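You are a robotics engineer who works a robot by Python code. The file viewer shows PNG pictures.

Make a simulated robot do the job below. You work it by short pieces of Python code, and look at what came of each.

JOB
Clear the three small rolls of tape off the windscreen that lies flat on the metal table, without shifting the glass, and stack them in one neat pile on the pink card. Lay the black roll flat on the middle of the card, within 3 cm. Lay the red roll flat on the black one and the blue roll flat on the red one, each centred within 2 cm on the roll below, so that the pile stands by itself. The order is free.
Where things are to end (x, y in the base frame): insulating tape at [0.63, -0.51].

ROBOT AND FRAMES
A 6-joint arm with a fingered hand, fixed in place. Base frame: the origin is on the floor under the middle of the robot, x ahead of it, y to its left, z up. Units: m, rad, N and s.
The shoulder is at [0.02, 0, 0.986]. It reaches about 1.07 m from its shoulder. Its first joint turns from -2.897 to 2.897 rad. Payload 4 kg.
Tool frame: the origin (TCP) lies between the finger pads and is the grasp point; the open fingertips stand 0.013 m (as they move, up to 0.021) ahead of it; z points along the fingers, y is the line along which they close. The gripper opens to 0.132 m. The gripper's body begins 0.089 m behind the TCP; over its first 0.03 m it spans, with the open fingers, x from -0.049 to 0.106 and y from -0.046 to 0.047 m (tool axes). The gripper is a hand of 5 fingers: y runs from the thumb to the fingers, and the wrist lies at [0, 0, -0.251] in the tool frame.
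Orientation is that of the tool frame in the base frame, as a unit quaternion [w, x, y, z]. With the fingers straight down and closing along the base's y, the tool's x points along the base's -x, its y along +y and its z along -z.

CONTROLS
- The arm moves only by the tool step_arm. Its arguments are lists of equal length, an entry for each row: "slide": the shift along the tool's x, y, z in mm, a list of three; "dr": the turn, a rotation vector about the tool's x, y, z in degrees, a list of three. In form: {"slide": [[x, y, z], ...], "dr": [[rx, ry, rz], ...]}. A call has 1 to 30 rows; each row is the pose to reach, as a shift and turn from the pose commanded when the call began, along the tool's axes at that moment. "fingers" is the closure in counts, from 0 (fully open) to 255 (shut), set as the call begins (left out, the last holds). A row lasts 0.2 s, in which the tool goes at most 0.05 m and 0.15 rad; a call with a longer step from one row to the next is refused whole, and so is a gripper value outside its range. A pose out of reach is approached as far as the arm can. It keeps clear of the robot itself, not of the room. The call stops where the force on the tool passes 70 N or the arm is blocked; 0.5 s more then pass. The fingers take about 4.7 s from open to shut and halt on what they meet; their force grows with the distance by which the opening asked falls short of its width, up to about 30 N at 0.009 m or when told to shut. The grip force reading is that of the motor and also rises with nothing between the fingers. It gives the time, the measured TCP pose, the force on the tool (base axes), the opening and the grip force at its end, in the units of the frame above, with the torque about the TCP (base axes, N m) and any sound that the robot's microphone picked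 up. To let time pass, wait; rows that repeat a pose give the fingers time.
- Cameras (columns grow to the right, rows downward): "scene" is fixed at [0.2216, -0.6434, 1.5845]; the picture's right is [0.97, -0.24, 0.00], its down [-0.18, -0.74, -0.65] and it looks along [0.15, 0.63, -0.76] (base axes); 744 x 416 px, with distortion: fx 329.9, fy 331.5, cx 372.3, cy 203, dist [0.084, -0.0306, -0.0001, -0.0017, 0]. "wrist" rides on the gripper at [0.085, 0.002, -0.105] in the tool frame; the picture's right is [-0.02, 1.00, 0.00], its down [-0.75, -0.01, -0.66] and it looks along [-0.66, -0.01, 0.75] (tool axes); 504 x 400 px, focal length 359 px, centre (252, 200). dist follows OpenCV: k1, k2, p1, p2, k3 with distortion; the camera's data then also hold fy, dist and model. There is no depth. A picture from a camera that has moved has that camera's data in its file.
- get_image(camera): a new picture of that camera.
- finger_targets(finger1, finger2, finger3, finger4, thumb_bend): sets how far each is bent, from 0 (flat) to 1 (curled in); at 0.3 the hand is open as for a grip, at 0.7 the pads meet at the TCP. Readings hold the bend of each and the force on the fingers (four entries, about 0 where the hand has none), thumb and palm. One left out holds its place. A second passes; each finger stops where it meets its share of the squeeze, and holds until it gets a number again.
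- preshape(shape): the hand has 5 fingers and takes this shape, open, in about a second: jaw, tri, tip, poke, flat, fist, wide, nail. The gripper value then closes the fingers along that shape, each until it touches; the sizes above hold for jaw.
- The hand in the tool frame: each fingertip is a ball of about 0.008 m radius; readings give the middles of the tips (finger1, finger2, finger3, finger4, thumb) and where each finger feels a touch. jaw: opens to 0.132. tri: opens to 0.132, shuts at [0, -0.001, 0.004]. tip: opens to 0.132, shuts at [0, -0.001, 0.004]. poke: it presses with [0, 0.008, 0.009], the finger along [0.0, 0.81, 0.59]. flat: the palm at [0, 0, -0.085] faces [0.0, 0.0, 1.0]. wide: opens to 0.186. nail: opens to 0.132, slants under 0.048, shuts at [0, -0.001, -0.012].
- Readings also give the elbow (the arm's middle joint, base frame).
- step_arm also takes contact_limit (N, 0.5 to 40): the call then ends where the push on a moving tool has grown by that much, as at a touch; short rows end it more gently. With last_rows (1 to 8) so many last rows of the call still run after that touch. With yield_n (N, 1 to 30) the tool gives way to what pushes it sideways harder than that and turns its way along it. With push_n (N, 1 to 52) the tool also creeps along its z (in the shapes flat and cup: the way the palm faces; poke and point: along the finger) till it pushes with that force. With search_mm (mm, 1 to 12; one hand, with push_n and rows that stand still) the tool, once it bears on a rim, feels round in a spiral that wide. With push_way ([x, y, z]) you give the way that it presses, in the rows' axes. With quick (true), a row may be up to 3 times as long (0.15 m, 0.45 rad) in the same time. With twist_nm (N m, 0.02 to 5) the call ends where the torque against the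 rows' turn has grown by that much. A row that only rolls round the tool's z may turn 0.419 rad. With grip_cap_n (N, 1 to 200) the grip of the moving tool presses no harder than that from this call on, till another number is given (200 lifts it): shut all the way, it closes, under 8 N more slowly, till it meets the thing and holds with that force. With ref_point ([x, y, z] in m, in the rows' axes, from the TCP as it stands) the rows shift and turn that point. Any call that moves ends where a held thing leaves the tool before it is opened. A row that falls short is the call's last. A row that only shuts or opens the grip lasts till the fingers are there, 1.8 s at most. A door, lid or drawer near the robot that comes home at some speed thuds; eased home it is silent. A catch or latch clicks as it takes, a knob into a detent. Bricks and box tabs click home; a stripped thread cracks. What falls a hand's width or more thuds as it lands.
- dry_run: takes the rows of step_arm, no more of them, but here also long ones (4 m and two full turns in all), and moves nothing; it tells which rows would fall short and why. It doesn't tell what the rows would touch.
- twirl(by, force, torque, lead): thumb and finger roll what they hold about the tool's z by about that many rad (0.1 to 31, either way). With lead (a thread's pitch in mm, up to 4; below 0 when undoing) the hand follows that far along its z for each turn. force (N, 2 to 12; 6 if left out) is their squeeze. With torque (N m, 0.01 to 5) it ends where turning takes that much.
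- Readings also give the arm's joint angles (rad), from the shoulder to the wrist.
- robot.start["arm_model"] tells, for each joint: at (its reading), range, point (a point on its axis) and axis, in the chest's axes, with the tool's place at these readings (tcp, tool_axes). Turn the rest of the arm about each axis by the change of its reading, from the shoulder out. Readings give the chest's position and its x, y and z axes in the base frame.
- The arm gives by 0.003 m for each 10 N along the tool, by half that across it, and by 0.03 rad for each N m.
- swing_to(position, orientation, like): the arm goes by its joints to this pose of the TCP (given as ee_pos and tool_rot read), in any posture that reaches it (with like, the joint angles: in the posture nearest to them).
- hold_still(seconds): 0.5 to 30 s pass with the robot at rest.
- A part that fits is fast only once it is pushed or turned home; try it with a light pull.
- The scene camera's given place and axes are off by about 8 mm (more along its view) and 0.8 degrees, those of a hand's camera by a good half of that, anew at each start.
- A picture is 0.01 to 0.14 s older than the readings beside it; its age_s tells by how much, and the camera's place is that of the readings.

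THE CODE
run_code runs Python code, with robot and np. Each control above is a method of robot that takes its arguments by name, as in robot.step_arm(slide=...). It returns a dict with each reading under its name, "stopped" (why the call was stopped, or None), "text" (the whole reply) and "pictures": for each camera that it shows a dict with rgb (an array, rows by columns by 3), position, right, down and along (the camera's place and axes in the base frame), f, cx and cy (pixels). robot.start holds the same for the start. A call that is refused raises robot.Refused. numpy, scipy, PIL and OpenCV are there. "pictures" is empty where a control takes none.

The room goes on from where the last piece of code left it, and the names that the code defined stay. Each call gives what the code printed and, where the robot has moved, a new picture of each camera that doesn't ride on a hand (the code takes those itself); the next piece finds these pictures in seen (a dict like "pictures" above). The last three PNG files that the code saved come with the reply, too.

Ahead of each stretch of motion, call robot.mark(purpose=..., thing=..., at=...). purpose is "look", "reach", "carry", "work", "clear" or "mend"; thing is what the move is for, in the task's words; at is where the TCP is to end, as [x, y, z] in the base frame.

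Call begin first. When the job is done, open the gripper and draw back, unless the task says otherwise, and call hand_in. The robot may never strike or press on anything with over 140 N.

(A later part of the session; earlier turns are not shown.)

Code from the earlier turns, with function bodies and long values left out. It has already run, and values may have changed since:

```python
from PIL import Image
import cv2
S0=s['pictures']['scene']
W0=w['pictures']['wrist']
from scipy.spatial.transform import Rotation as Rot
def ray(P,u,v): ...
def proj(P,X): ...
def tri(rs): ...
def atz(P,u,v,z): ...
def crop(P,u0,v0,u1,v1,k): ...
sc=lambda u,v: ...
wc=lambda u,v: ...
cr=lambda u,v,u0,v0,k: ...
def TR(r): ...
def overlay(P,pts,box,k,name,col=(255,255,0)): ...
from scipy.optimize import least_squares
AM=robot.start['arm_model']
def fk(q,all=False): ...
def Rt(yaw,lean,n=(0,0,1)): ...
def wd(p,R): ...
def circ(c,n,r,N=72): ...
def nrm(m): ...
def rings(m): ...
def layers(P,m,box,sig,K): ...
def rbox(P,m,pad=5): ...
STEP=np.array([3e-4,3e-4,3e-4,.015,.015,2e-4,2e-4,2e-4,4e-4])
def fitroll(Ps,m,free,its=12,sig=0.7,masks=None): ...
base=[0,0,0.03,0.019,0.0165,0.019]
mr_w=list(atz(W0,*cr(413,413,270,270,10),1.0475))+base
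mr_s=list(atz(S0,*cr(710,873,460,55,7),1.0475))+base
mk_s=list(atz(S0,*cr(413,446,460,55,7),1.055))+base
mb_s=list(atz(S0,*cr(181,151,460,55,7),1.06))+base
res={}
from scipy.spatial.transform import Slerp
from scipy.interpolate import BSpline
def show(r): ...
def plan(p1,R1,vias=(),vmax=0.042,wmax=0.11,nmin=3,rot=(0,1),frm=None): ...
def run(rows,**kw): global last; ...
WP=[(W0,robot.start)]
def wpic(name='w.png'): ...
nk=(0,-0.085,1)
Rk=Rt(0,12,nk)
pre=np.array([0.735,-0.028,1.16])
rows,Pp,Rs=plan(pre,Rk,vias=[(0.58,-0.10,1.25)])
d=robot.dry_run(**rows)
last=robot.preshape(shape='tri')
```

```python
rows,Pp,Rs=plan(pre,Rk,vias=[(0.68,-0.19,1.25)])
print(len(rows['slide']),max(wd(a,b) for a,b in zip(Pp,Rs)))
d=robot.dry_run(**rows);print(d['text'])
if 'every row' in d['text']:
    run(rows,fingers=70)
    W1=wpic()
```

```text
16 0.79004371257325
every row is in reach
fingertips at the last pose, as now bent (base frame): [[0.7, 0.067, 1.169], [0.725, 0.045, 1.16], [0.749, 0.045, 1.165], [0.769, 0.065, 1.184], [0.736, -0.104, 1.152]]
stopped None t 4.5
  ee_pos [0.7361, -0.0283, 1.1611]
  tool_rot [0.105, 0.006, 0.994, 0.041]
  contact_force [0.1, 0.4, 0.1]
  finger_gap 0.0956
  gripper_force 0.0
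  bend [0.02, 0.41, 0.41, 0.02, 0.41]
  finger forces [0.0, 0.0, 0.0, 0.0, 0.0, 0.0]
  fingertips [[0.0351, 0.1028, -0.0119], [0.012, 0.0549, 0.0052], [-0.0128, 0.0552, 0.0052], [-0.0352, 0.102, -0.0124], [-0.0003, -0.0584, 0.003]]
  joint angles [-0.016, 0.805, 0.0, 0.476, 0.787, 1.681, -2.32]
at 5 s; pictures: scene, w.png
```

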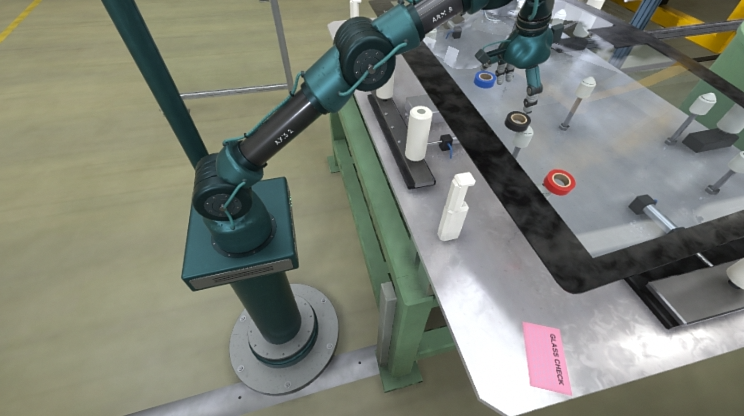

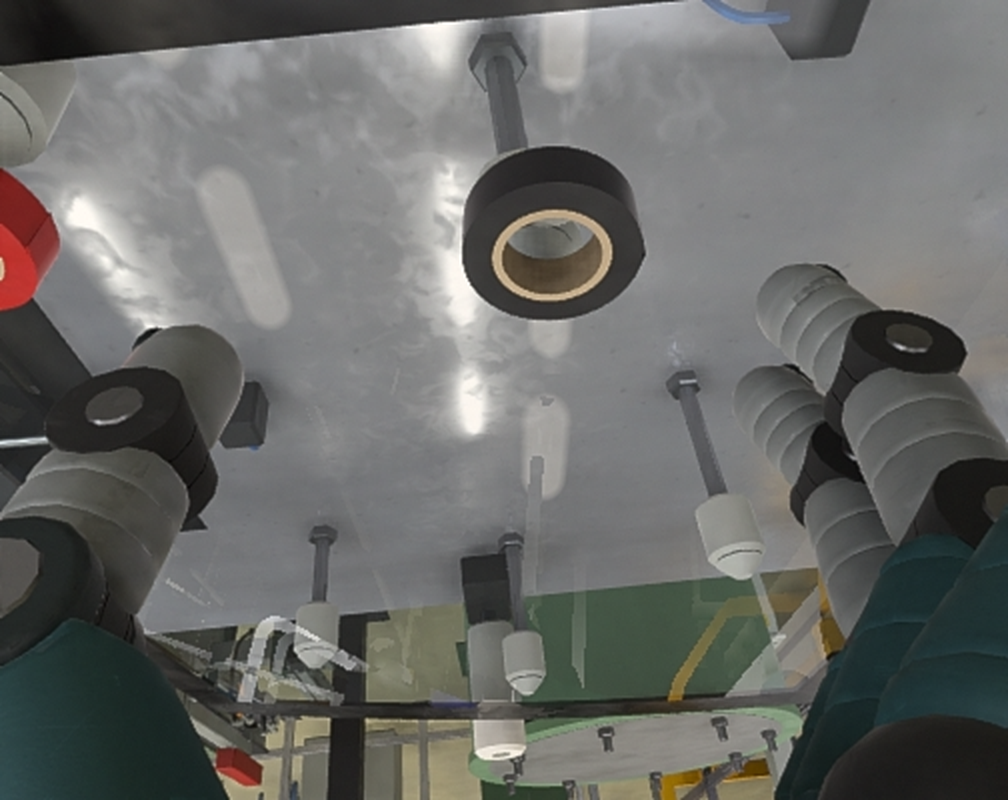

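```python
S1=seen['scene']
mk=list(atz(W1,*wc(552,255),1.068))+[0,-0.085,0.029,0.019,0.0168,0.019]
mk,e=fitroll([W1],mk,[0,1,3,4,5,6,7,8],20);print(mk,e)
overlay(W1,np.vstack(rings(mk)),(220,60,335,170),8,'a.png')
crop(S1,380,0,744,260,5).save('b.png')
def ik(p,R,q0):
    idx=[0,1,3,4,5,6];lo=np.array(AM['range'])[idx,0];hi=np.array(AM['range'])[idx,1]
    def f(x):
        q=np.zeros(7);q[idx]=x;pp,RR=fk(q)
        return np.r_[pp-p,0.3*Rot.from_matrix(RR@R.T).as_rotvec()]
    s=least_squares(f,np.clip(np.array(q0)[idx],lo+1e-4,hi-1e-4),bounds=(lo,hi));q=np.zeros(7);q[idx]=s.x
    return q,np.linalg.norm(s.fun)
print(fk(last['joint angles'])[0])
for n,p,nn,yaws in [('black',(0.768,-0.012,1.065),(0,-.085,1),(0,)),('red',(0.765,-0.223,1.042),(0,-.143,1),(-15,0,15)),('blue',(0.768,0.18,1.076),(0,-.035,1),(0,15,25))]:
    for y in yaws:
        for l in (6,9,12,15,20):
            q,e=ik(np.array(p),Rt(y,l,nn),last['joint angles']);print(n,y,l,q.round(2),round(e,4))
```

```text
[ 0.7903 -0.0062  1.068  -0.0096 -0.08    0.0292  0.0194  0.0163  0.0186] 7.468988549190639
[ 0.7362 -0.0285  1.1609]
black 0 6 [-0.03  0.97  0.    0.4   0.73  1.69 -2.25] 0.0
black 0 9 [-0.05  0.98  0.    0.37  0.96  1.66 -2.47] 0.0
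black 0 12 [-0.06  1.    0.    0.32  1.17  1.65 -2.66] 0.0
black 0 15 [-0.07  1.03  0.    0.26  1.35  1.64 -2.83] 0.0
black 0 20 [-0.08  1.06  0.    0.17  1.47  1.63 -2.94] 0.0094
red -15 6 [ 0.28  1.16  0.    0.06  0.46  1.86 -2.02] 0.0119
red -15 9 [ 0.28  1.17  0.    0.03  0.51  1.85 -2.07] 0.004
red -15 12 [ 0.26  1.13  0.    0.11  0.74  1.77 -2.27] 0.0
red -15 15 [ 0.24  1.13  0.    0.13  0.96  1.73 -2.48] 0.0
red -15 20 [ 0.23  1.15  0.    0.06  1.25  1.7  -2.74] 0.0
red 0 6 [ 0.29  1.17  0.    0.04  0.51  1.88 -2.33] 0.0149
red 0 9 [ 0.28  1.17  0.    0.03  0.62  1.86 -2.43] 0.0091
red 0 12 [ 0.27  1.17  0.    0.03  0.76  1.84 -2.56] 0.0048
red 0 15 [ 0.27  1.17  0.    0.03  0.93  1.82 -2.71] 0.0029
red 0 20 [ 0.25  1.16  0.    0.03  1.24  1.79 -3.  ] 0.0068
red 15 6 [ 0.29  1.17  0.    0.03  0.56  1.9  -2.64] 0.0188
red 15 9 [ 0.28  1.17  0.    0.03  0.69  1.88 -2.76] 0.0153
red 15 12 [ 0.28  1.17  0.    0.03  0.84  1.87 -2.89] 0.0133
red 15 15 [ 0.28  1.17  0.    0.03  0.96  1.87 -3.  ] 0.0134
red 15 20 [ 0.27  1.16  0.    0.03  0.99  1.86 -3.  ] 0.0297
blue 0 6 [-0.24  1.04  0.    0.23  0.05  1.76 -1.38] 0.0
blue 0 9 [-0.25  0.9   0.    0.54  0.16  1.54 -1.47] 0.0004
blue 0 12 [-0.32  0.93  0.    0.47  0.71  1.52 -1.96] 0.0
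blue 0 15 [-0.35  0.97  0.    0.38  1.    1.5  -2.22] 0.0
blue 0 20 [-0.37  1.04  0.    0.22  1.32  1.47 -2.53] 0.0
blue 15 6 [-0.24  1.06  0.    0.18  0.16  1.79 -1.75] 0.0002
blue 15 9 [-0.28  0.97  0.    0.38  0.53  1.63 -2.08] 0.0
blue 15 12 [-0.31  0.99  0.    0.34  0.83  1.6  -2.34] 0.0
blue 15 15 [-0.33  1.01  0.    0.28  1.06  1.59 -2.55] 0.0
blue 15 20 [-0.34  1.07  0.    0.14  1.35  1.57 -2.83] 0.0
blue 25 6 [-0.24  1.07  0.    0.16  0.23  1.8  -1.98] 0.0014
blue 25 9 [-0.28  1.    0.    0.31  0.56  1.68 -2.29] 0.0
blue 25 12 [-0.3   1.01  0.    0.28  0.83  1.65 -2.53] 0.0
blue 25 15 [-0.31  1.04  0.    0.23  1.04  1.65 -2.73] 0.0
blue 25 20 [-0.32  1.08  0.    0.11  1.32  1.64 -2.99] 0.0
at 5 s; pictures: a.png, b.png
```

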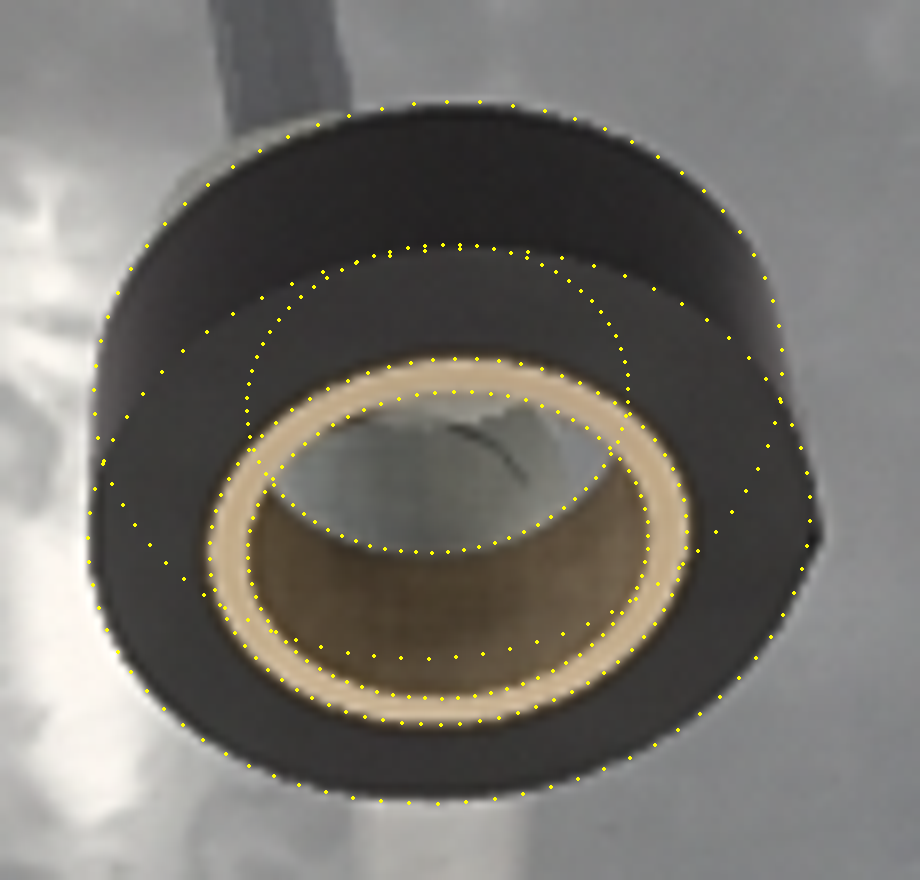

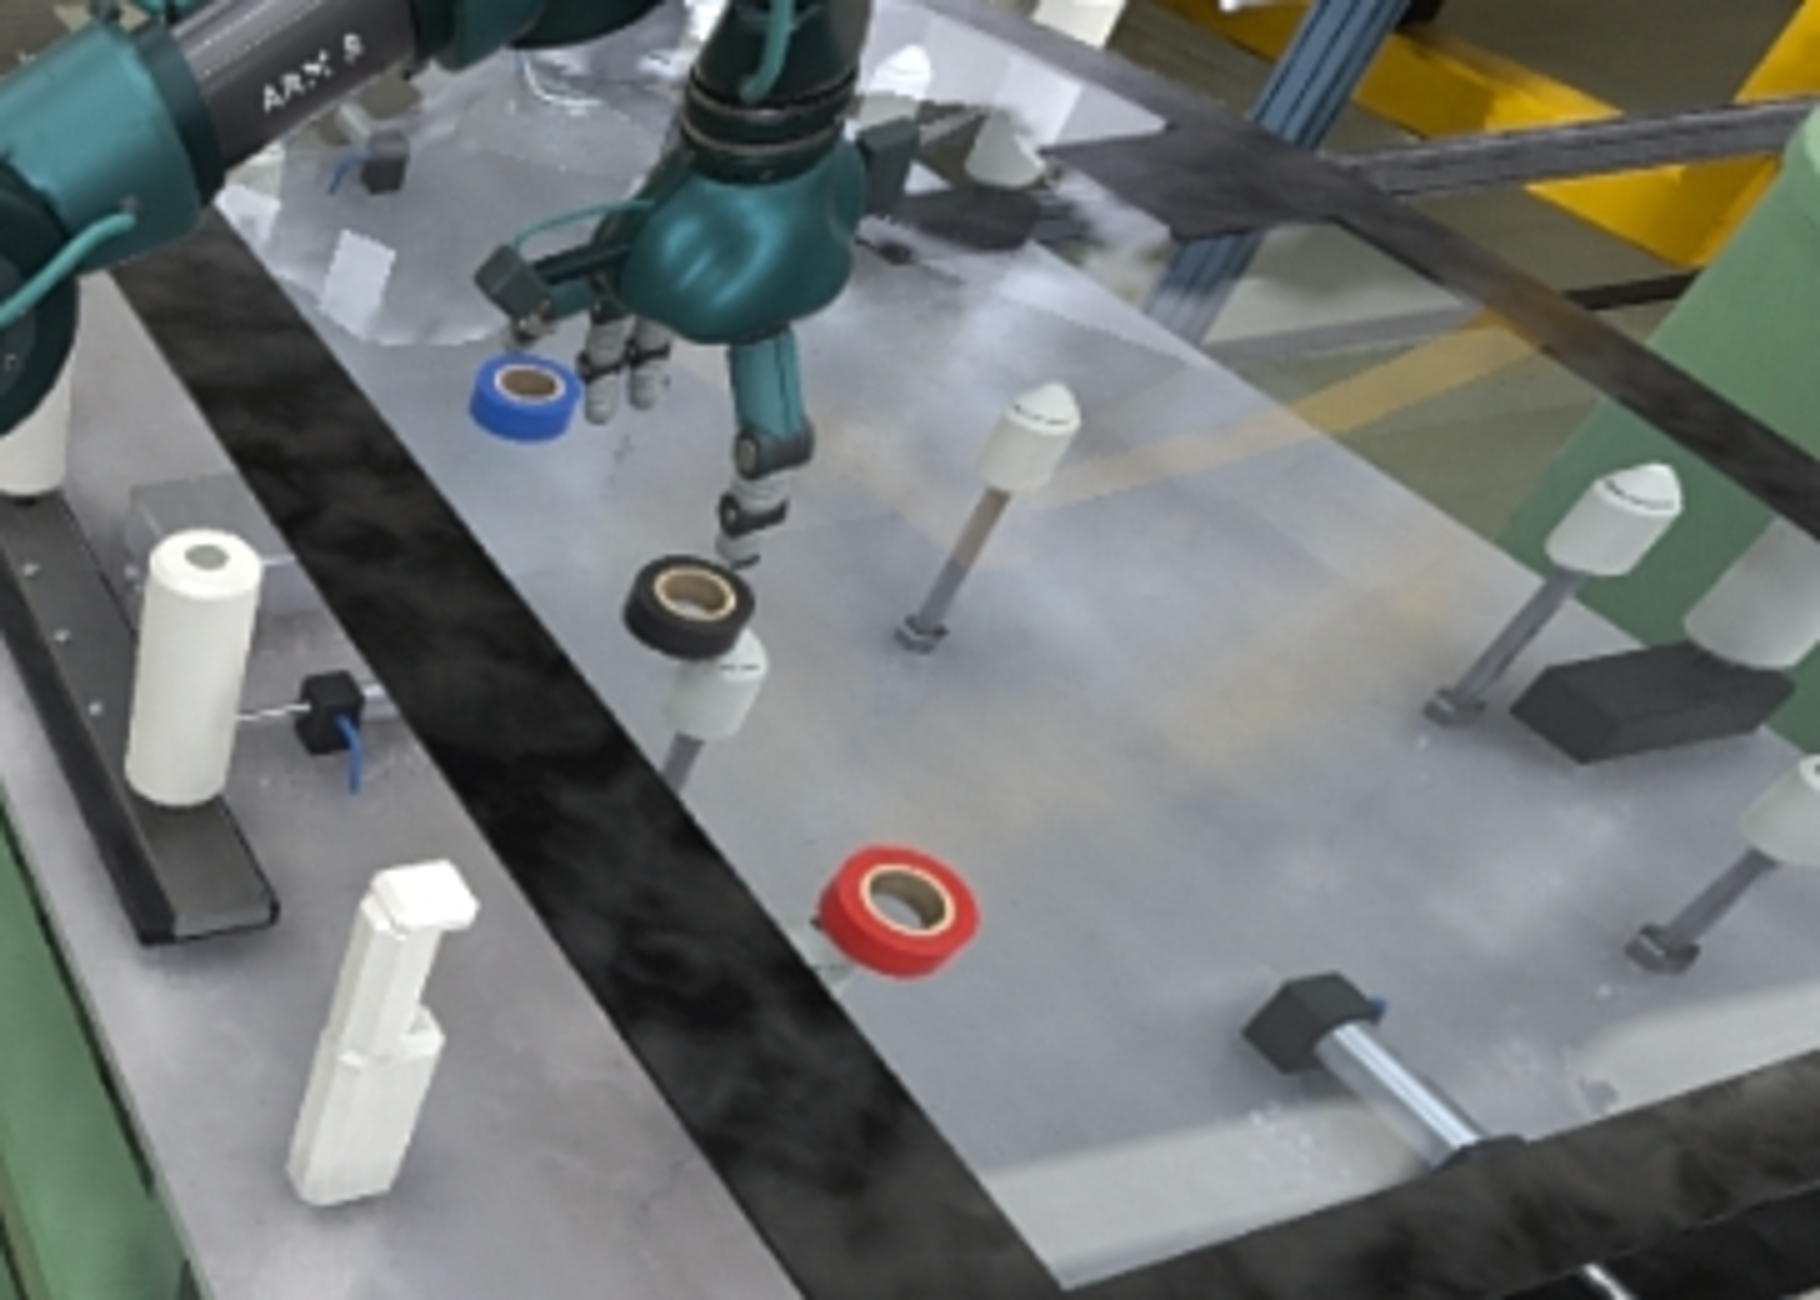

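```python
def tipsW(r):
    p,R=TR(r);return np.array(r['fingertips'])@R.T+p
def ballpts(P,c,r=0.008):
    d=c-P['position'];L=np.linalg.norm(d);d/=L
    return circ(c-d*r*r/L,d,r*np.sqrt(1-r*r/L/L),36)
r1=last
pts=np.vstack([ballpts(W1,c) for c in tipsW(r1)[[1,2,4]]]+[tipsW(r1)])
overlay(W1,pts,(10,140,140,270),7,'a.png')
overlay(W1,pts,(350,115,500,265),7,'b.png')
overlay(S1,np.vstack([ballpts(S1,c)[::3] for c in tipsW(r1)]),(470,40,560,135),10,'c.png')
for P,r in WP:
    p,R=TR(r);print(R.T@(P['position']-p),R.T@P['right'],R.T@P['along'])
```

```text
[ 0.0853  0.0011 -0.1042] [-0.0186  0.9998  0.0016] [-0.6586 -0.0135  0.7523]
[ 0.0853  0.0012 -0.1042] [-0.0202  0.9998  0.0015] [-0.6586 -0.0144  0.7523]
[ 0.0856  0.001  -0.1032] [-0.0184  0.9998 -0.0017] [-0.656  -0.0108  0.7547]
at 5 s; pictures: a.png, b.png, c.png
```

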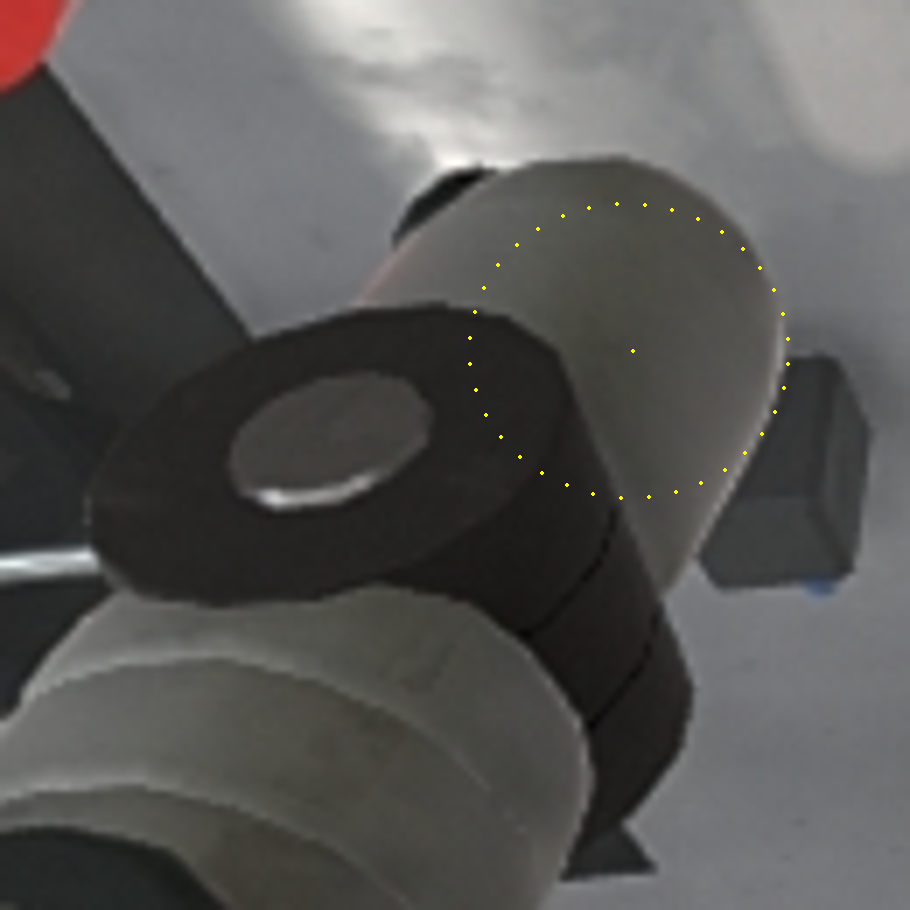

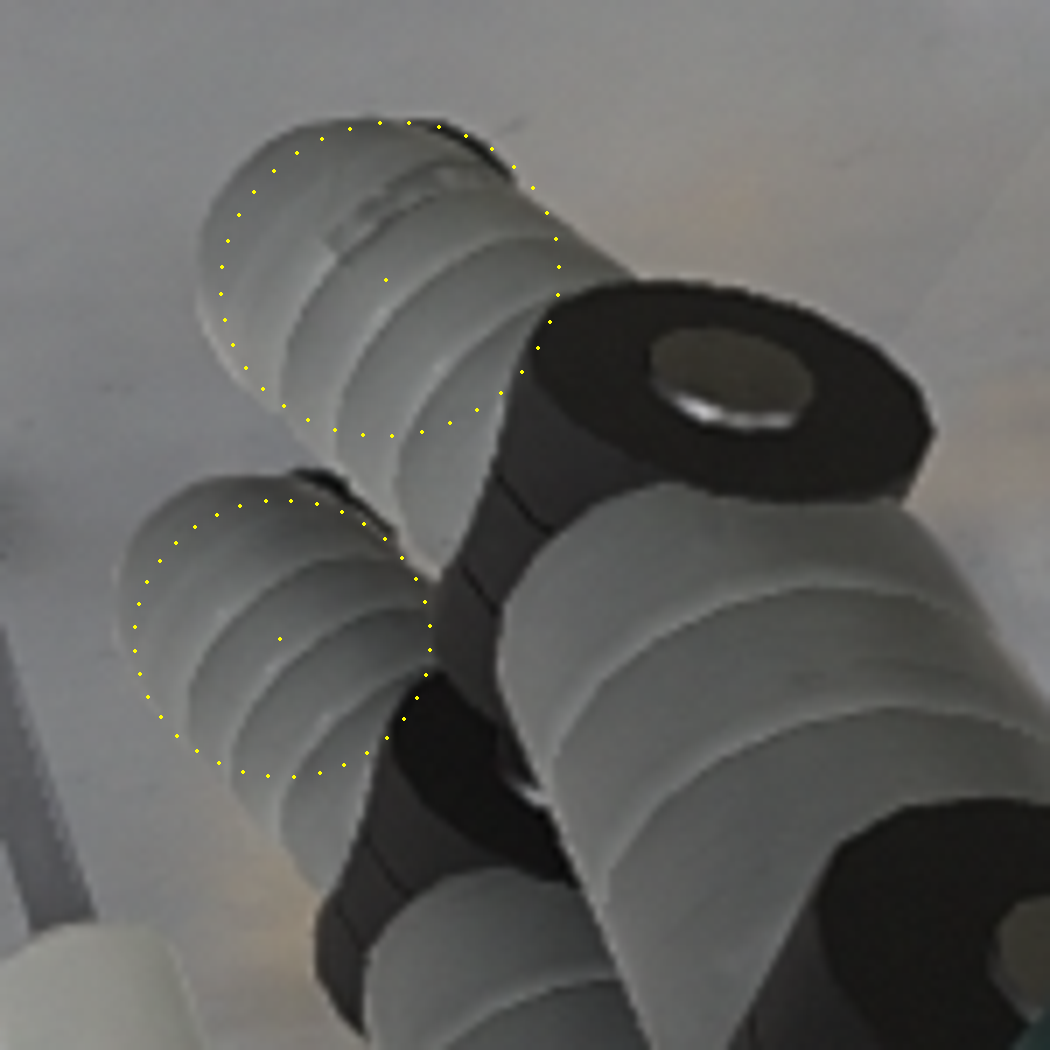

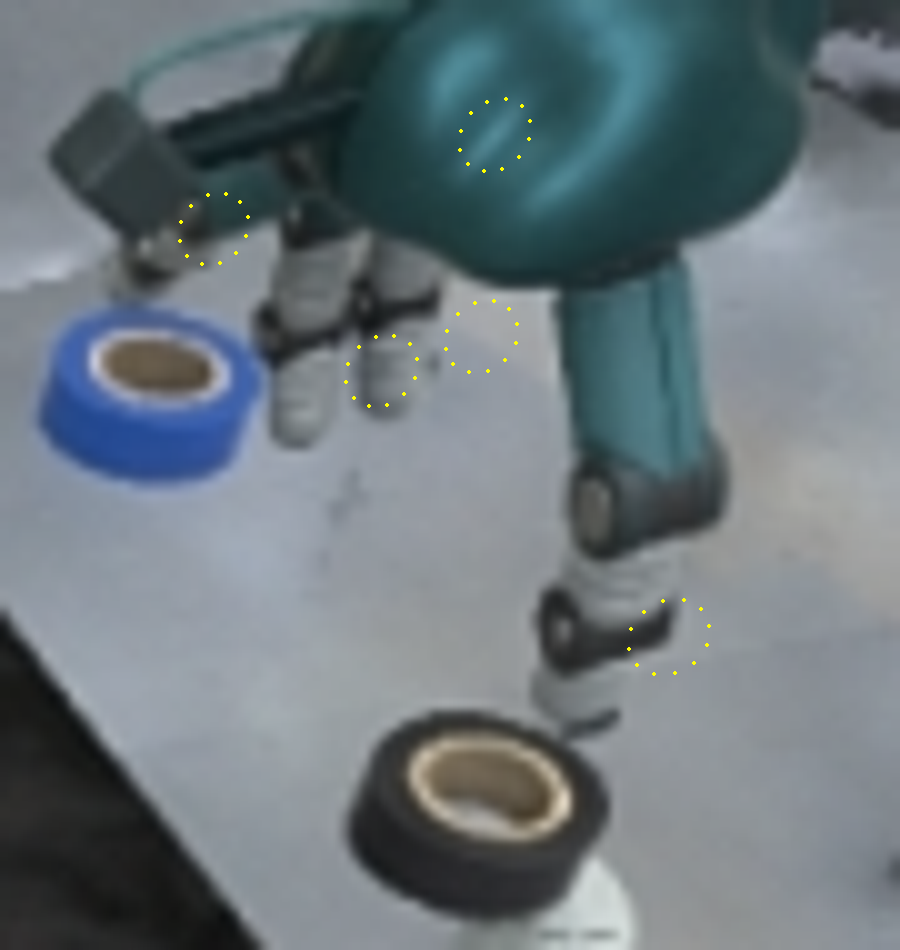

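```python
c5=lambda u,v:cr(u,v,380,0,5)
print(atz(S0,*c5(1660,948),.875),atz(W0,*wc(571,728),.875),atz(W0,*wc(704,745),.875),atz(W1,*wc(322,535),.875))
print(atz(S0,*c5(1453,705),.875),atz(W1,*wc(511,540),.875),atz(S0,*c5(921,632),.875),atz(W1,*wc(683,381),.875))
def corr(P,x):
    B=np.array([P['right'],P['down'],P['along']]).T
    B2=B@Rot.from_rotvec(x[3:6]).as_matrix();Q=dict(P)
    Q['position']=np.array(P['position'])+B@x[:3];Q['right'],Q['down'],Q['along']=B2.T;return Q
PICS={'S':S0,'W0':W0,'W1':W1}
OBS=[];KN=[];SZ=[]
for n,a,b in [('c1',(1307,805),(349,336)),('c2',(1398,822),(327,397)),('c3',(1431,989),(185,353)),('c4',(1326,963),(199,285)),('glassin',(1482,643),(411,559))]:
    OBS+=[(n,'S',sc(*a),.6),(n,'W0',wc(*b),.6)]
for n,a,b in [('nA',(921,632),(683,381)),('tA',(1058,386),(743,575)),('nB',(1453,705),(511,540)),('tB',(1660,468),(528,692)),('nC',(1660,948),(322,535))]:
    OBS+=[(n,'S',c5(*a),1),(n,'W1',wc(*b),1.2)]
OBS+=[('nC','W0',wc(704,745),1.2)]
def addroll(n,k,P,m,sg=.3,ss=.01):
    OBS.append((n,k,tuple(proj(P,m[:3])[0]),sg));SZ.append((n,k,m[5]/np.linalg.norm(m[:3]-P['position']),ss))
addroll('red','S',S0,res['rs'],ss=.015);addroll('black','S',S0,res['ks'],ss=.015);addroll('blue','S',S0,res['bs'],ss=.015);addroll('red','W0',W0,res['rw'],ss=.012);addroll('black','W1',W1,mk,ss=.005)
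t0=tipsW(robot.start);t1=tipsW(r1)
for i,uv in [(0,(307,500)),(1,(375,494)),(2,(447,483)),(4,(562,840))]: KN.append((t0[i],'S',cr(*uv,300,40,5),1.2))
for i,uv in [(1,(300,412)),(2,(388,380)),(4,(578,692))]: KN.append((t1[i],'S',cr(*uv,470,40,10),.9))
KN+=[(t1[4],'W1',cr(598,337,10,140,7),2.5),(t1[1],'W1',cr(370,279,350,115,7),2.5),(t1[2],'W1',cr(266,617,350,115,7),2.5)]
def BA():
    global XS,XW,PT,RR,CAM
    names=sorted({o[0] for o in OBS});wk=[k for k in PICS if k!='S']
    X0=[]
    for n in names:
        rs=[ray(PICS[k],*uv) for a,k,uv,s in OBS if a==n]
        X0.append(tri(rs)[0] if len(rs)>1 else rs[0][0]+rs[0][1]*1.1)
    def un(x):
        cam={'S':corr(S0,x[:6])}
        for i,k in enumerate(wk): cam[k]=corr(PICS[k],x[6:12]+x[13+6*i:19+6*i])
        return cam,dict(zip(names,x[13+6*len(wk):].reshape(-1,3)))
    def f(x):
        cam,pt=un(x);r=[x[:6]/np.r_[.006,.006,.009,[.011]*3],x[6:12]/np.r_[.003,.003,.004,[.006]*3],x[13:13+6*len(wk)]/np.tile(np.r_[[.0005]*3,[.002]*3],len(wk))]
        r+=[(proj(cam[k],pt[n])[0]-uv)/s for n,k,uv,s in OBS]+[(proj(cam[k],X)[0]-uv)/s for X,k,uv,s in KN]
        r+=[[(x[12]/np.linalg.norm(pt[n]-cam[k]['position'])/a-1)/s] for n,k,a,s in SZ]
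        return np.concatenate(r)
    s=least_squares(f,np.r_[np.zeros(12),.029,np.zeros(6*len(wk)),np.ravel(X0)],loss='soft_l1',f_scale=2,x_scale=1e-3)
    CAM,PT=un(s.x);XS,XW,RR=s.x[:6],s.x[6:12],s.x[12]
    sd=np.sqrt(np.diag(np.linalg.inv(s.jac.T@s.jac)))
    print('XS',XS,'XW',XW,'R',RR,sd[12],'rms',np.sqrt((s.fun**2).mean()),np.abs(s.fun).max())
    for n,e in zip(names,sd[13+6*len(wk):].reshape(-1,3)): print(n,PT[n],e)
BA()
print('card',np.mean([PT['c%d'%i] for i in (1,2,3,4)],0))
```

```text
[ 1.2989 -0.2277  0.875 ] [ 1.3352 -0.2266  0.875 ] [ 1.3964 -0.0195  0.875 ] [ 1.337  -0.2147  0.875 ]
[ 1.3559 -0.0238  0.875 ] [ 1.3906 -0.0096  0.875 ] [1.0843 0.1279 0.875 ] [1.1157 0.1421 0.875 ]
XS [ 0.0005 -0.0039 -0.0024  0.004   0.0187 -0.0007] XW [ 0.0012 -0.0002  0.0005 -0.0042  0.0001  0.0023] R 0.030393587474636365 0.0003245815692419061 rms 5.351603957360724 53.1951775918562
black [ 0.7986 -0.0037  1.061 ] [0.0019 0.0009 0.0021]
blue [0.8016 0.2022 1.0695] [0.0105 0.0148 0.0097]
c1 [ 0.6292 -0.4451  0.8543] [0.0051 0.0024 0.0078]
c2 [ 0.6964 -0.4764  0.8568] [0.0061 0.0026 0.008 ]
c3 [ 0.6429 -0.5923  0.8561] [0.0057 0.0036 0.0081]
c4 [ 0.5744 -0.559   0.8558] [0.0047 0.0033 0.0078]
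glassin [ 0.7672 -0.3929  0.989 ] [0.006  0.0021 0.0058]
nA [1.1417 0.1517 0.8613] [0.0124 0.0071 0.0101]
nB [ 1.4293 -0.0072  0.8629] [0.0127 0.0051 0.0082]
nC [ 1.3617 -0.2178  0.87  ] [0.0098 0.0034 0.0073]
red [ 0.7918 -0.217   1.0376] [0.0053 0.0031 0.0049]
tA [1.1438 0.1534 1.0443] [0.0099 0.0058 0.0054]
tB [ 1.4296 -0.0062  1.0385] [0.0104 0.0044 0.0054]
card [ 0.6357 -0.5182  0.8557]
at 5 s; pictures: none, as the robot has not moved
```

```python
OBS=[o for o in OBS if not(o[0]=='nC' and o[1]=='W0')]+[('nC','W0',wc(571,728),1.),('nB','W0',wc(704,745),1.)]
BA();print('card',np.mean([PT['c%d'%i] for i in (1,2,3,4)],0))
NN={'black':(0,-.083,1),'red':(0,-.143,1),'blue':(0,-.033,1)}
def un(n): n=np.array(n,float);return n/np.linalg.norm(n)
for n,yaws in [('black',(0,-10,-20,-30)),('red',(-25,-35,-45,-55)),('blue',(15,5,-5))]:
    p=PT[n]-0.002*un(NN[n])
    for y in yaws:
        for l in (9,12,15,18,21):
            q,e=ik(p,Rt(y,l,NN[n]),[0,.9,0,.5,0,1.6,-1.5]);print(n,y,l,q.round(2),round(e,4))
```

```text
XS [-0.0002 -0.0058 -0.0028  0.0007  0.0202 -0.002 ] XW [ 0.0007 -0.0001  0.0007 -0.0034  0.0037  0.0004] R 0.03060201975384642 0.00029119682598988995 rms 0.39497305209246575 1.832946493920478
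black [ 0.7996 -0.0033  1.0597] [0.0018 0.0009 0.0019]
blue [0.8058 0.2074 1.065 ] [0.0103 0.0144 0.0094]
c1 [ 0.6337 -0.4445  0.8481] [0.0046 0.0024 0.0069]
c2 [ 0.7021 -0.4759  0.8502] [0.0053 0.0025 0.0069]
c3 [ 0.648  -0.5931  0.85  ] [0.005  0.0036 0.0072]
c4 [ 0.5783 -0.5594  0.8502] [0.0042 0.0033 0.0071]
glassin [ 0.7729 -0.3912  0.9843] [0.005  0.0018 0.0048]
nA [1.1486 0.156  0.8556] [0.0122 0.0069 0.0098]
nB [ 1.4362 -0.0046  0.8602] [0.0116 0.0049 0.0074]
nC [ 1.3719 -0.2193  0.8614] [0.0087 0.0032 0.0063]
red [ 0.7974 -0.2133  1.0334] [0.0039 0.002  0.0036]
tA [1.1482 0.1566 1.042 ] [0.0096 0.0055 0.0051]
tB [ 1.436  -0.0036  1.0362] [0.0097 0.0042 0.0052]
card [ 0.6406 -0.5182  0.8496]
black 0 9 [ 0.08  0.9   0.    0.61 -0.53  1.43 -1.11] 0.0153
black 0 12 [ 0.09  0.9   0.    0.6  -0.58  1.4  -1.07] 0.0047
black 0 15 [ 0.07  0.83  0.    0.76 -0.35  1.28 -1.28] 0.0
black 0 18 [ 0.06  0.77  0.    0.88 -0.25  1.17 -1.37] 0.0
black 0 21 [ 0.06  0.73  0.    0.98 -0.2   1.06 -1.42] 0.0
black -10 9 [ 0.06  0.91  0.    0.58 -0.43  1.46 -1.02] 0.0115
black -10 12 [ 0.07  0.91  0.    0.57 -0.47  1.44 -0.98] 0.0002
black -10 15 [ 0.04  0.81  0.    0.78 -0.16  1.29 -1.26] 0.0
black -10 18 [ 0.02  0.77  0.    0.89 -0.08  1.18 -1.32] 0.0
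black -10 21 [ 0.02  0.72  0.    0.98 -0.04  1.08 -1.35] 0.0
black -20 9 [-0.03  1.01  0.    0.35  0.37  1.64 -1.56] 0.0
black -20 12 [ 0.02  0.88  0.    0.64 -0.1   1.43 -1.14] 0.0
black -20 15 [-0.    0.82  0.    0.76  0.04  1.31 -1.24] 0.0
black -20 18 [-0.02  0.78  0.    0.86  0.09  1.21 -1.28] 0.0
black -20 21 [-0.03  0.74  0.    0.95  0.12  1.11 -1.3 ] 0.0
black -30 9 [-0.    0.99  0.    0.41  0.08  1.61 -1.11] 0.0
black -30 12 [-0.04  0.92  0.    0.55  0.35  1.49 -1.35] 0.0008
black -30 15 [-0.05  0.86  0.    0.69  0.29  1.36 -1.29] 0.0
black -30 18 [-0.06  0.81  0.    0.79  0.3   1.26 -1.28] 0.0
black -30 21 [-0.07  0.77  0.    0.88  0.31  1.16 -1.27] 0.0
red -25 9 [ 0.34  0.97  0.    0.55 -0.5   1.42 -0.95] 0.032
red -25 12 [ 0.35  0.97  0.    0.54 -0.53  1.4  -0.93] 0.0204
red -25 15 [ 0.35  0.98  0.    0.52 -0.54  1.38 -0.92] 0.0087
red -25 18 [ 0.34  0.92  0.    0.63 -0.37  1.3  -1.08] 0.0
red -25 21 [ 0.32  0.85  0.    0.79 -0.22  1.17 -1.21] 0.0
red -35 9 [ 0.25  1.17  0.    0.08  0.34  1.75 -1.53] 0.0182
red -35 12 [ 0.32  0.99  0.    0.5  -0.39  1.45 -0.87] 0.0173
red -35 15 [ 0.32  0.99  0.    0.48 -0.39  1.44 -0.87] 0.0051
red -35 18 [ 0.29  0.92  0.    0.64 -0.14  1.32 -1.1 ] 0.0
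red -35 21 [ 0.27  0.86  0.    0.77 -0.03  1.21 -1.18] 0.0
red -45 9 [ 0.25  1.15  0.    0.13  0.25  1.73 -1.27] 0.0178
red -45 12 [ 0.25  1.14  0.    0.15  0.19  1.7  -1.21] 0.0078
red -45 15 [ 0.28  1.03  0.    0.38 -0.13  1.53 -0.93] 0.0013
red -45 18 [ 0.24  0.95  0.    0.57  0.15  1.39 -1.16] 0.0
red -45 21 [ 0.23  0.9   0.    0.69  0.2   1.27 -1.19] 0.0
red -55 9 [ 0.26  1.13  0.    0.17  0.16  1.72 -1.01] 0.019
red -55 12 [ 0.27  1.12  0.    0.2   0.01  1.68 -0.88] 0.0103
red -55 15 [ 0.24  1.02  0.    0.42  0.19  1.52 -1.04] 0.0108
red -55 18 [ 0.2   0.98  0.    0.5   0.45  1.42 -1.26] 0.0089
red -55 21 [ 0.17  0.97  0.    0.53  0.58  1.36 -1.35] 0.0053
blue 15 9 [-0.27  1.1   0.    0.17  0.15  1.68 -1.71] 0.0174
blue 15 12 [-0.27  1.11  0.    0.13  0.2   1.67 -1.75] 0.0082
blue 15 15 [-0.21  0.98  0.    0.43 -0.32  1.45 -1.29] 0.0036
blue 15 18 [-0.23  0.89  0.    0.62 -0.16  1.31 -1.44] 0.0
blue 15 21 [-0.24  0.83  0.    0.76 -0.1   1.18 -1.49] 0.0
blue 5 9 [-0.26  1.08  0.    0.2   0.02  1.66 -1.42] 0.0166
blue 5 12 [-0.26  1.08  0.    0.2  -0.03  1.63 -1.37] 0.0068
blue 5 15 [-0.29  1.    0.    0.39  0.22  1.49 -1.59] 0.0012
blue 5 18 [-0.28  0.9   0.    0.61  0.12  1.32 -1.49] 0.0
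blue 5 21 [-0.28  0.84  0.    0.74  0.11  1.19 -1.48] 0.0
blue -5 9 [-0.25  1.09  0.    0.19 -0.1   1.67 -1.14] 0.0185
blue -5 12 [-0.24  1.11  0.    0.13 -0.22  1.68 -1.02] 0.0111
blue -5 15 [-0.32  0.96  0.    0.46  0.4   1.43 -1.57] 0.0103
blue -5 18 [-0.34  0.96  0.    0.48  0.5   1.37 -1.65] 0.003
blue -5 21 [-0.33  0.88  0.    0.66  0.36  1.24 -1.51] 0.0
at 5 s; pictures: none, as the robot has not moved
```

```python
def jdet(q):
    idx=[0,1,3,4,5,6];p,R=fk(q);J=[]
    for i in idx:
        qq=np.array(q,float);qq[i]+=1e-5;pp,R2=fk(qq);J.append(np.r_[pp-p,Rot.from_matrix(R2@R.T).as_rotvec()]/1e-5)
    return np.linalg.det(np.array(J))
def track(Pp,Rs,q=None,pr=True):
    q=np.array(last['joint angles'] if q is None else q)
    for p,R in zip(Pp,Rs):
        q,e=ik(p,R,q)
        if pr: print(p.round(3),q.round(2),round(e,4),round(jdet(q),4))
    return q
C1=corr(W1,XW)
m=mk.copy();m[:3]=PT['black'];m[5:]*=0.030/m[5]
mk1,e=fitroll([C1],m,[0,1,2,3,4,6,7,8],15);print(mk1,e)
nk=un((-.003,-.083,1))
Rk=Rt(-18,14,nk);hov=mk1[:3]+nk*0.035+np.array([-.008,0.002,0])
qh,e=ik(hov,Rk,[0,.8,0,.8,0,1.3,-1.2]);print(qh,e,jdet(qh))
qg,e=ik(mk1[:3],Rk,qh);print(qg,e,jdet(qg))
rows,Pp,Rs=plan(hov,Rk,nmin=6);track(Pp,Rs);print(robot.dry_run(**rows)['text'])
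q0=np.array(last['joint angles'])
for s in np.linspace(0,1,9):
    q=q0+(qh-q0)*s;p,R=fk(q);print(p,R[:,2],round(jdet(q),4))
for y in (0,15,30,45,57):
    q,e=ik(np.array([.634,-.514,.875]),Rt(y,16),[.7,.9,0,1.,0,1.1,-2]);print(y,q,e,jdet(q))
```

```text
[ 0.7965 -0.0037  1.0625 -0.0161 -0.0813  0.03    0.02    0.0168  0.0195] 7.510494703187966
[ 0.0164  0.8125  0.      0.6679 -0.0659  1.4258 -1.1968] 4.846684084448556e-10 -0.006042975738762392
[ 0.0115  0.8232  0.      0.7448 -0.0364  1.3384 -1.2218] 1.821508171600769e-14 -0.01235342583158259
[ 0.736 -0.028  1.161] [-0.02  0.8   0.    0.48  0.79  1.68 -2.32] 0.0 0.014
[ 0.74  -0.026  1.156] [-0.02  0.81  0.    0.47  0.79  1.67 -2.3 ] 0.0 0.0139
[ 0.751 -0.022  1.143] [-0.03  0.84  0.    0.46  0.8   1.64 -2.23] 0.0 0.0135
[ 0.762 -0.016  1.129] [-0.05  0.87  0.    0.44  0.79  1.62 -2.14] 0.0 0.0128
[ 0.774 -0.011  1.115] [-0.06  0.89  0.    0.43  0.76  1.59 -2.04] 0.0 0.0118
[ 0.784 -0.006  1.102] [-0.07  0.92  0.    0.42  0.72  1.57 -1.92] 0.0 0.0104
[ 0.788 -0.005  1.097] [-0.07  0.92  0.    0.42  0.69  1.56 -1.87] 0.0 0.0096
every row is in reach
fingertips at the last pose, as now bent (base frame): [[0.784, 0.103, 1.11], [0.795, 0.051, 1.095], [0.817, 0.043, 1.1], [0.849, 0.081, 1.125], [0.771, -0.06, 1.09]]
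[ 0.7362 -0.0285  1.1609] [ 0.2084  0.0812 -0.9747] 0.014
[ 0.7435 -0.0319  1.1535] [ 0.2018  0.0516 -0.9781] 0.0113
[ 0.7511 -0.0335  1.1461] [ 0.1994  0.0267 -0.9796] 0.0084
[ 0.7588 -0.0334  1.1386] [ 0.2007  0.0073 -0.9796] 0.0056
[ 0.7662 -0.0313  1.1309] [ 0.2049 -0.0062 -0.9788] 0.0028
[ 0.7732 -0.0274  1.1229] [ 0.2112 -0.0133 -0.9773] 0.0002
[ 0.7794 -0.0216  1.1146] [ 0.2187 -0.0137 -0.9757] -0.0022
[ 0.7846 -0.014   1.1061] [ 0.2262 -0.0074 -0.974 ] -0.0042
[ 0.7884 -0.0046  1.0974] [ 0.233   0.0057 -0.9725] -0.006
0 [ 0.797   0.9982  0.      0.9203 -0.3697  0.9938 -2.0339] 2.076366503523455e-10 -0.03947500614299825
15 [ 0.8322  1.0773  0.      0.7536 -0.5853  1.1116 -2.1124] 2.2313285328757057e-12 -0.020768481915564418
30 [ 0.8608  1.1697  0.      0.5592 -0.8616  1.214  -2.1113] 0.010248316184127384 -5.14088246460218e-07
45 [ 0.8611  1.1632  0.      0.5826 -0.8815  1.2265 -2.3496] 0.02687003333801121 -4.060921322396719e-07
57 [ 0.8557  1.1572  0.      0.5998 -0.8749  1.2481 -2.5567] 0.03938743804862544 9.758781715152202e-07
at 5 s; pictures: scene
```

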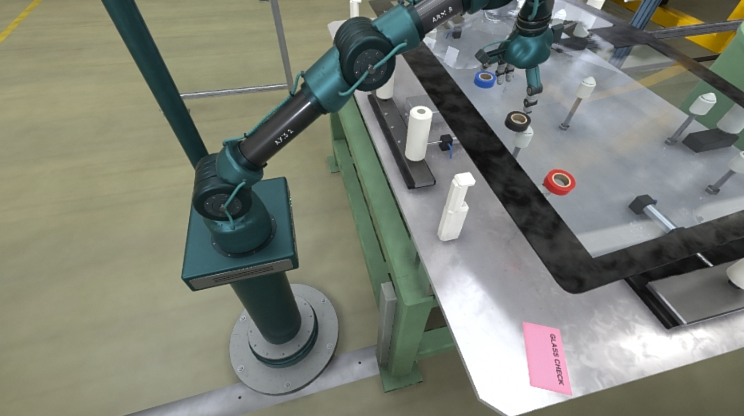

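```python
def quat(R):
    q=Rot.from_matrix(R).as_quat();return [float(q[3]),float(q[0]),float(q[1]),float(q[2])]
Rh=Rt(-15,17,nk);hov=mk1[:3]+nk*0.034+np.array([-.007,0.002,0])
qh,e=ik(hov,Rh,[0,.8,0,.8,0,1.3,-1.2]);print(hov,qh,e,jdet(qh))
robot.mark(purpose='reach',thing='black roll of tape',at=[0.796,-0.004,1.061])
last=robot.swing_to(position=hov.tolist(),orientation=quat(Rh),like=qh.tolist());show(last)
W2=wpic();r2=last
C2=corr(W2,XW)
mk2,e=fitroll([C2],mk1,[0,1,2,3,4,6,7,8],15);print(mk2,e)
overlay(C2,np.vstack(rings(mk2)),(160,60,360,240),5,'a.png')
```

```text
[ 0.7894 -0.0045  1.0964] [ 0.0109  0.7566  0.      0.7918 -0.0256  1.3039 -1.2821] 1.0141726223456094e-14 -0.014622222556137283
stopped None t 6.6
  ee_pos [0.7893, -0.005, 1.0971]
  tool_rot [0.144, 0.134, 0.98, 0.019]
  contact_force [-0.1, 0.2, -0.6]
  finger_gap 0.0956
  gripper_force 0.1
  bend [0.02, 0.41, 0.41, 0.02, 0.41]
  finger forces [0.0, 0.0, 0.0, 0.0, 0.1, 0.0]
  fingertips [[0.0351, 0.1028, -0.0119], [0.012, 0.0549, 0.0052], [-0.0128, 0.0552, 0.0052], [-0.0352, 0.102, -0.0124], [-0.0003, -0.0584, 0.003]]
  joint angles [-0.093, 0.962, 0.0, 0.339, 0.97, 1.539, -2.183]
[ 0.8015 -0.0074  1.0545  0.2723 -0.158   0.03    0.0287  0.023   0.0153] 13.759746868182333
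at 7 s; pictures: scene, w.png, a.png
```

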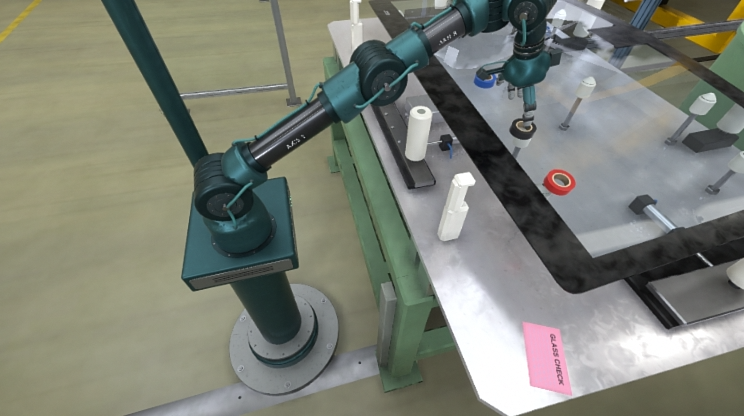

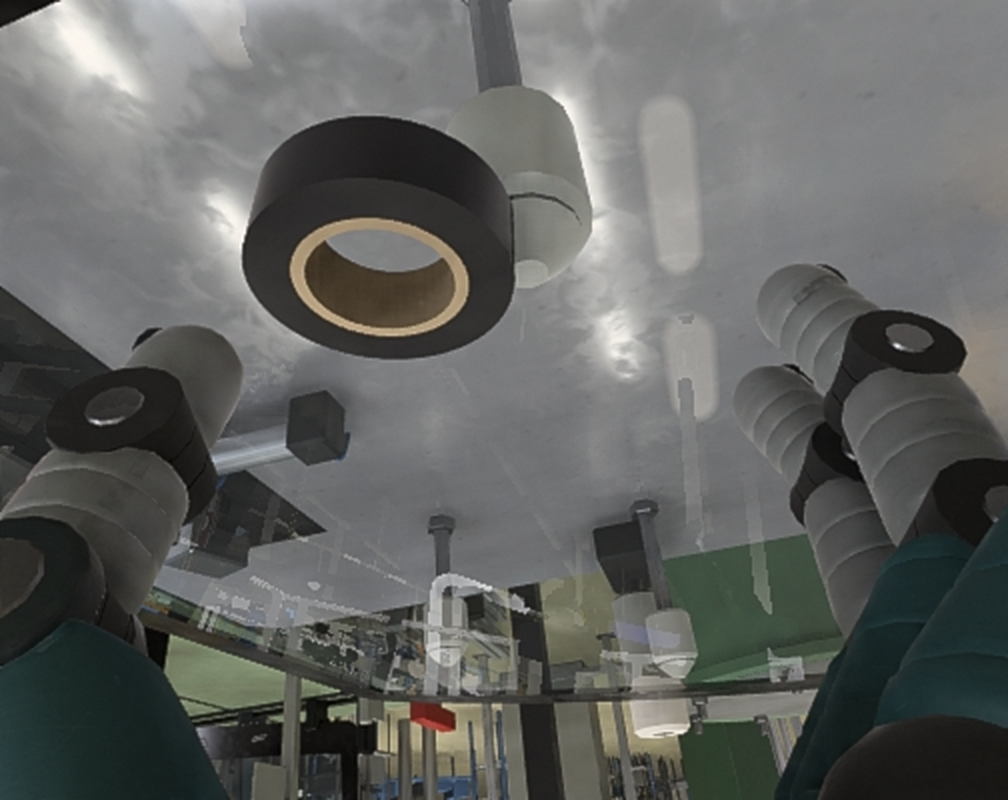

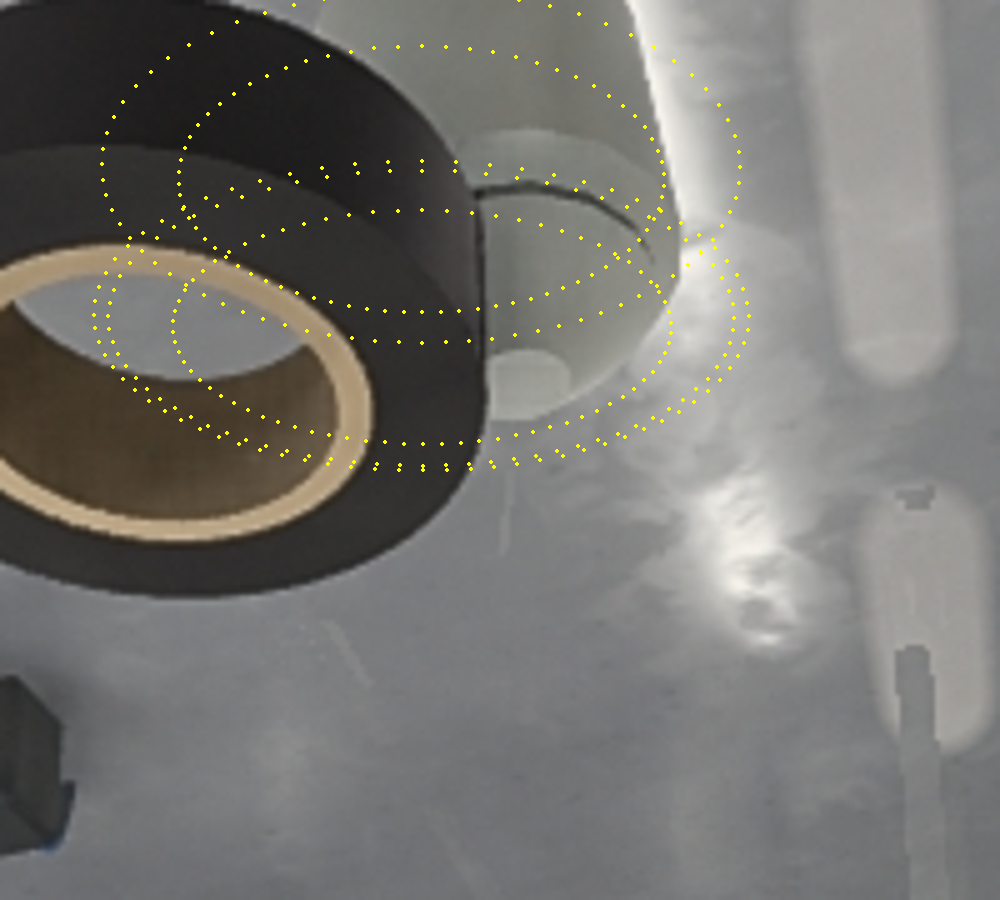

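```python
print(r2['text'])
S2=seen['scene']
m=mk1.copy();m[:3]=atz(C2,*wc(379,274),1.060)
mk2,e=fitroll([C2],m,[0,1,2,3,4,6,7,8],15);print(mk2,e)
overlay(C2,np.vstack(rings(mk2)),(100,40,300,200),5,'a.png')
def shift(A,B,box):
    a=cv2.cvtColor(A['rgb'],cv2.COLOR_RGB2GRAY)[box[1]:box[3],box[0]:box[2]].astype(np.float32);b=cv2.cvtColor(B['rgb'],cv2.COLOR_RGB2GRAY)[box[1]:box[3],box[0]:box[2]].astype(np.float32)
    cc,M=cv2.findTransformECC(a,b,np.eye(2,3,dtype=np.float32),cv2.MOTION_TRANSLATION,(3,100,1e-6),None,1);return round(cc,3),M[:,2]
for n,b in [('glass corner',(545,240,615,300)),('red',(540,165,580,200)),('card',(515,315,580,400))]: print(n,shift(S0,S2,b))
im=Image.new('RGB',(1680,1085));im.paste(crop(S1,470,55,590,210,7),(0,0));im.paste(crop(S2,470,55,590,210,7),(840,0));im.save('b.png')
```

```text
clock: 6.6
ee_pos: [0.7893, -0.005, 1.0971]
tool_rot: [0.144, 0.134, 0.98, 0.019]
contact_force: [-0.1, 0.2, -0.6]
ft_torque: [-0.03, 0.02, 0.01]
finger_gap: 0.0956
gripper_force: 0.1
shape: tri
bend: [0.02, 0.41, 0.41, 0.02, 0.41]
finger forces: [0.0, 0.0, 0.0, 0.0, 0.1, 0.0]
fingertips: [[0.0351, 0.1028, -0.0119], [0.012, 0.0549, 0.0052], [-0.0128, 0.0552, 0.0052], [-0.0352, 0.102, -0.0124], [-0.0003, -0.0584, 0.003]]
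joint angles: [-0.093, 0.962, 0.0, 0.339, 0.97, 1.539, -2.183]
elbow: [0.4156, 0.0366, 1.2146]
chest position: [0.0003, 0.0007, 0.9863]
chest axes: [[1.0, 0.0, 0.0], [0.0, 1.0, 0.0], [0.0, 0.0, 1.0]]
[ 0.7946 -0.0314  1.0605 -0.0077 -0.0795  0.03    0.0199  0.0168  0.0186] 6.418198632607048
glass corner (1.0, array([ 0.0096, -0.0238], dtype=float32))
red (0.999, array([-0.0015, -0.0051], dtype=float32))
card (0.999, array([-0.0129, -0.0078], dtype=float32))
at 7 s; pictures: a.png, b.png
```

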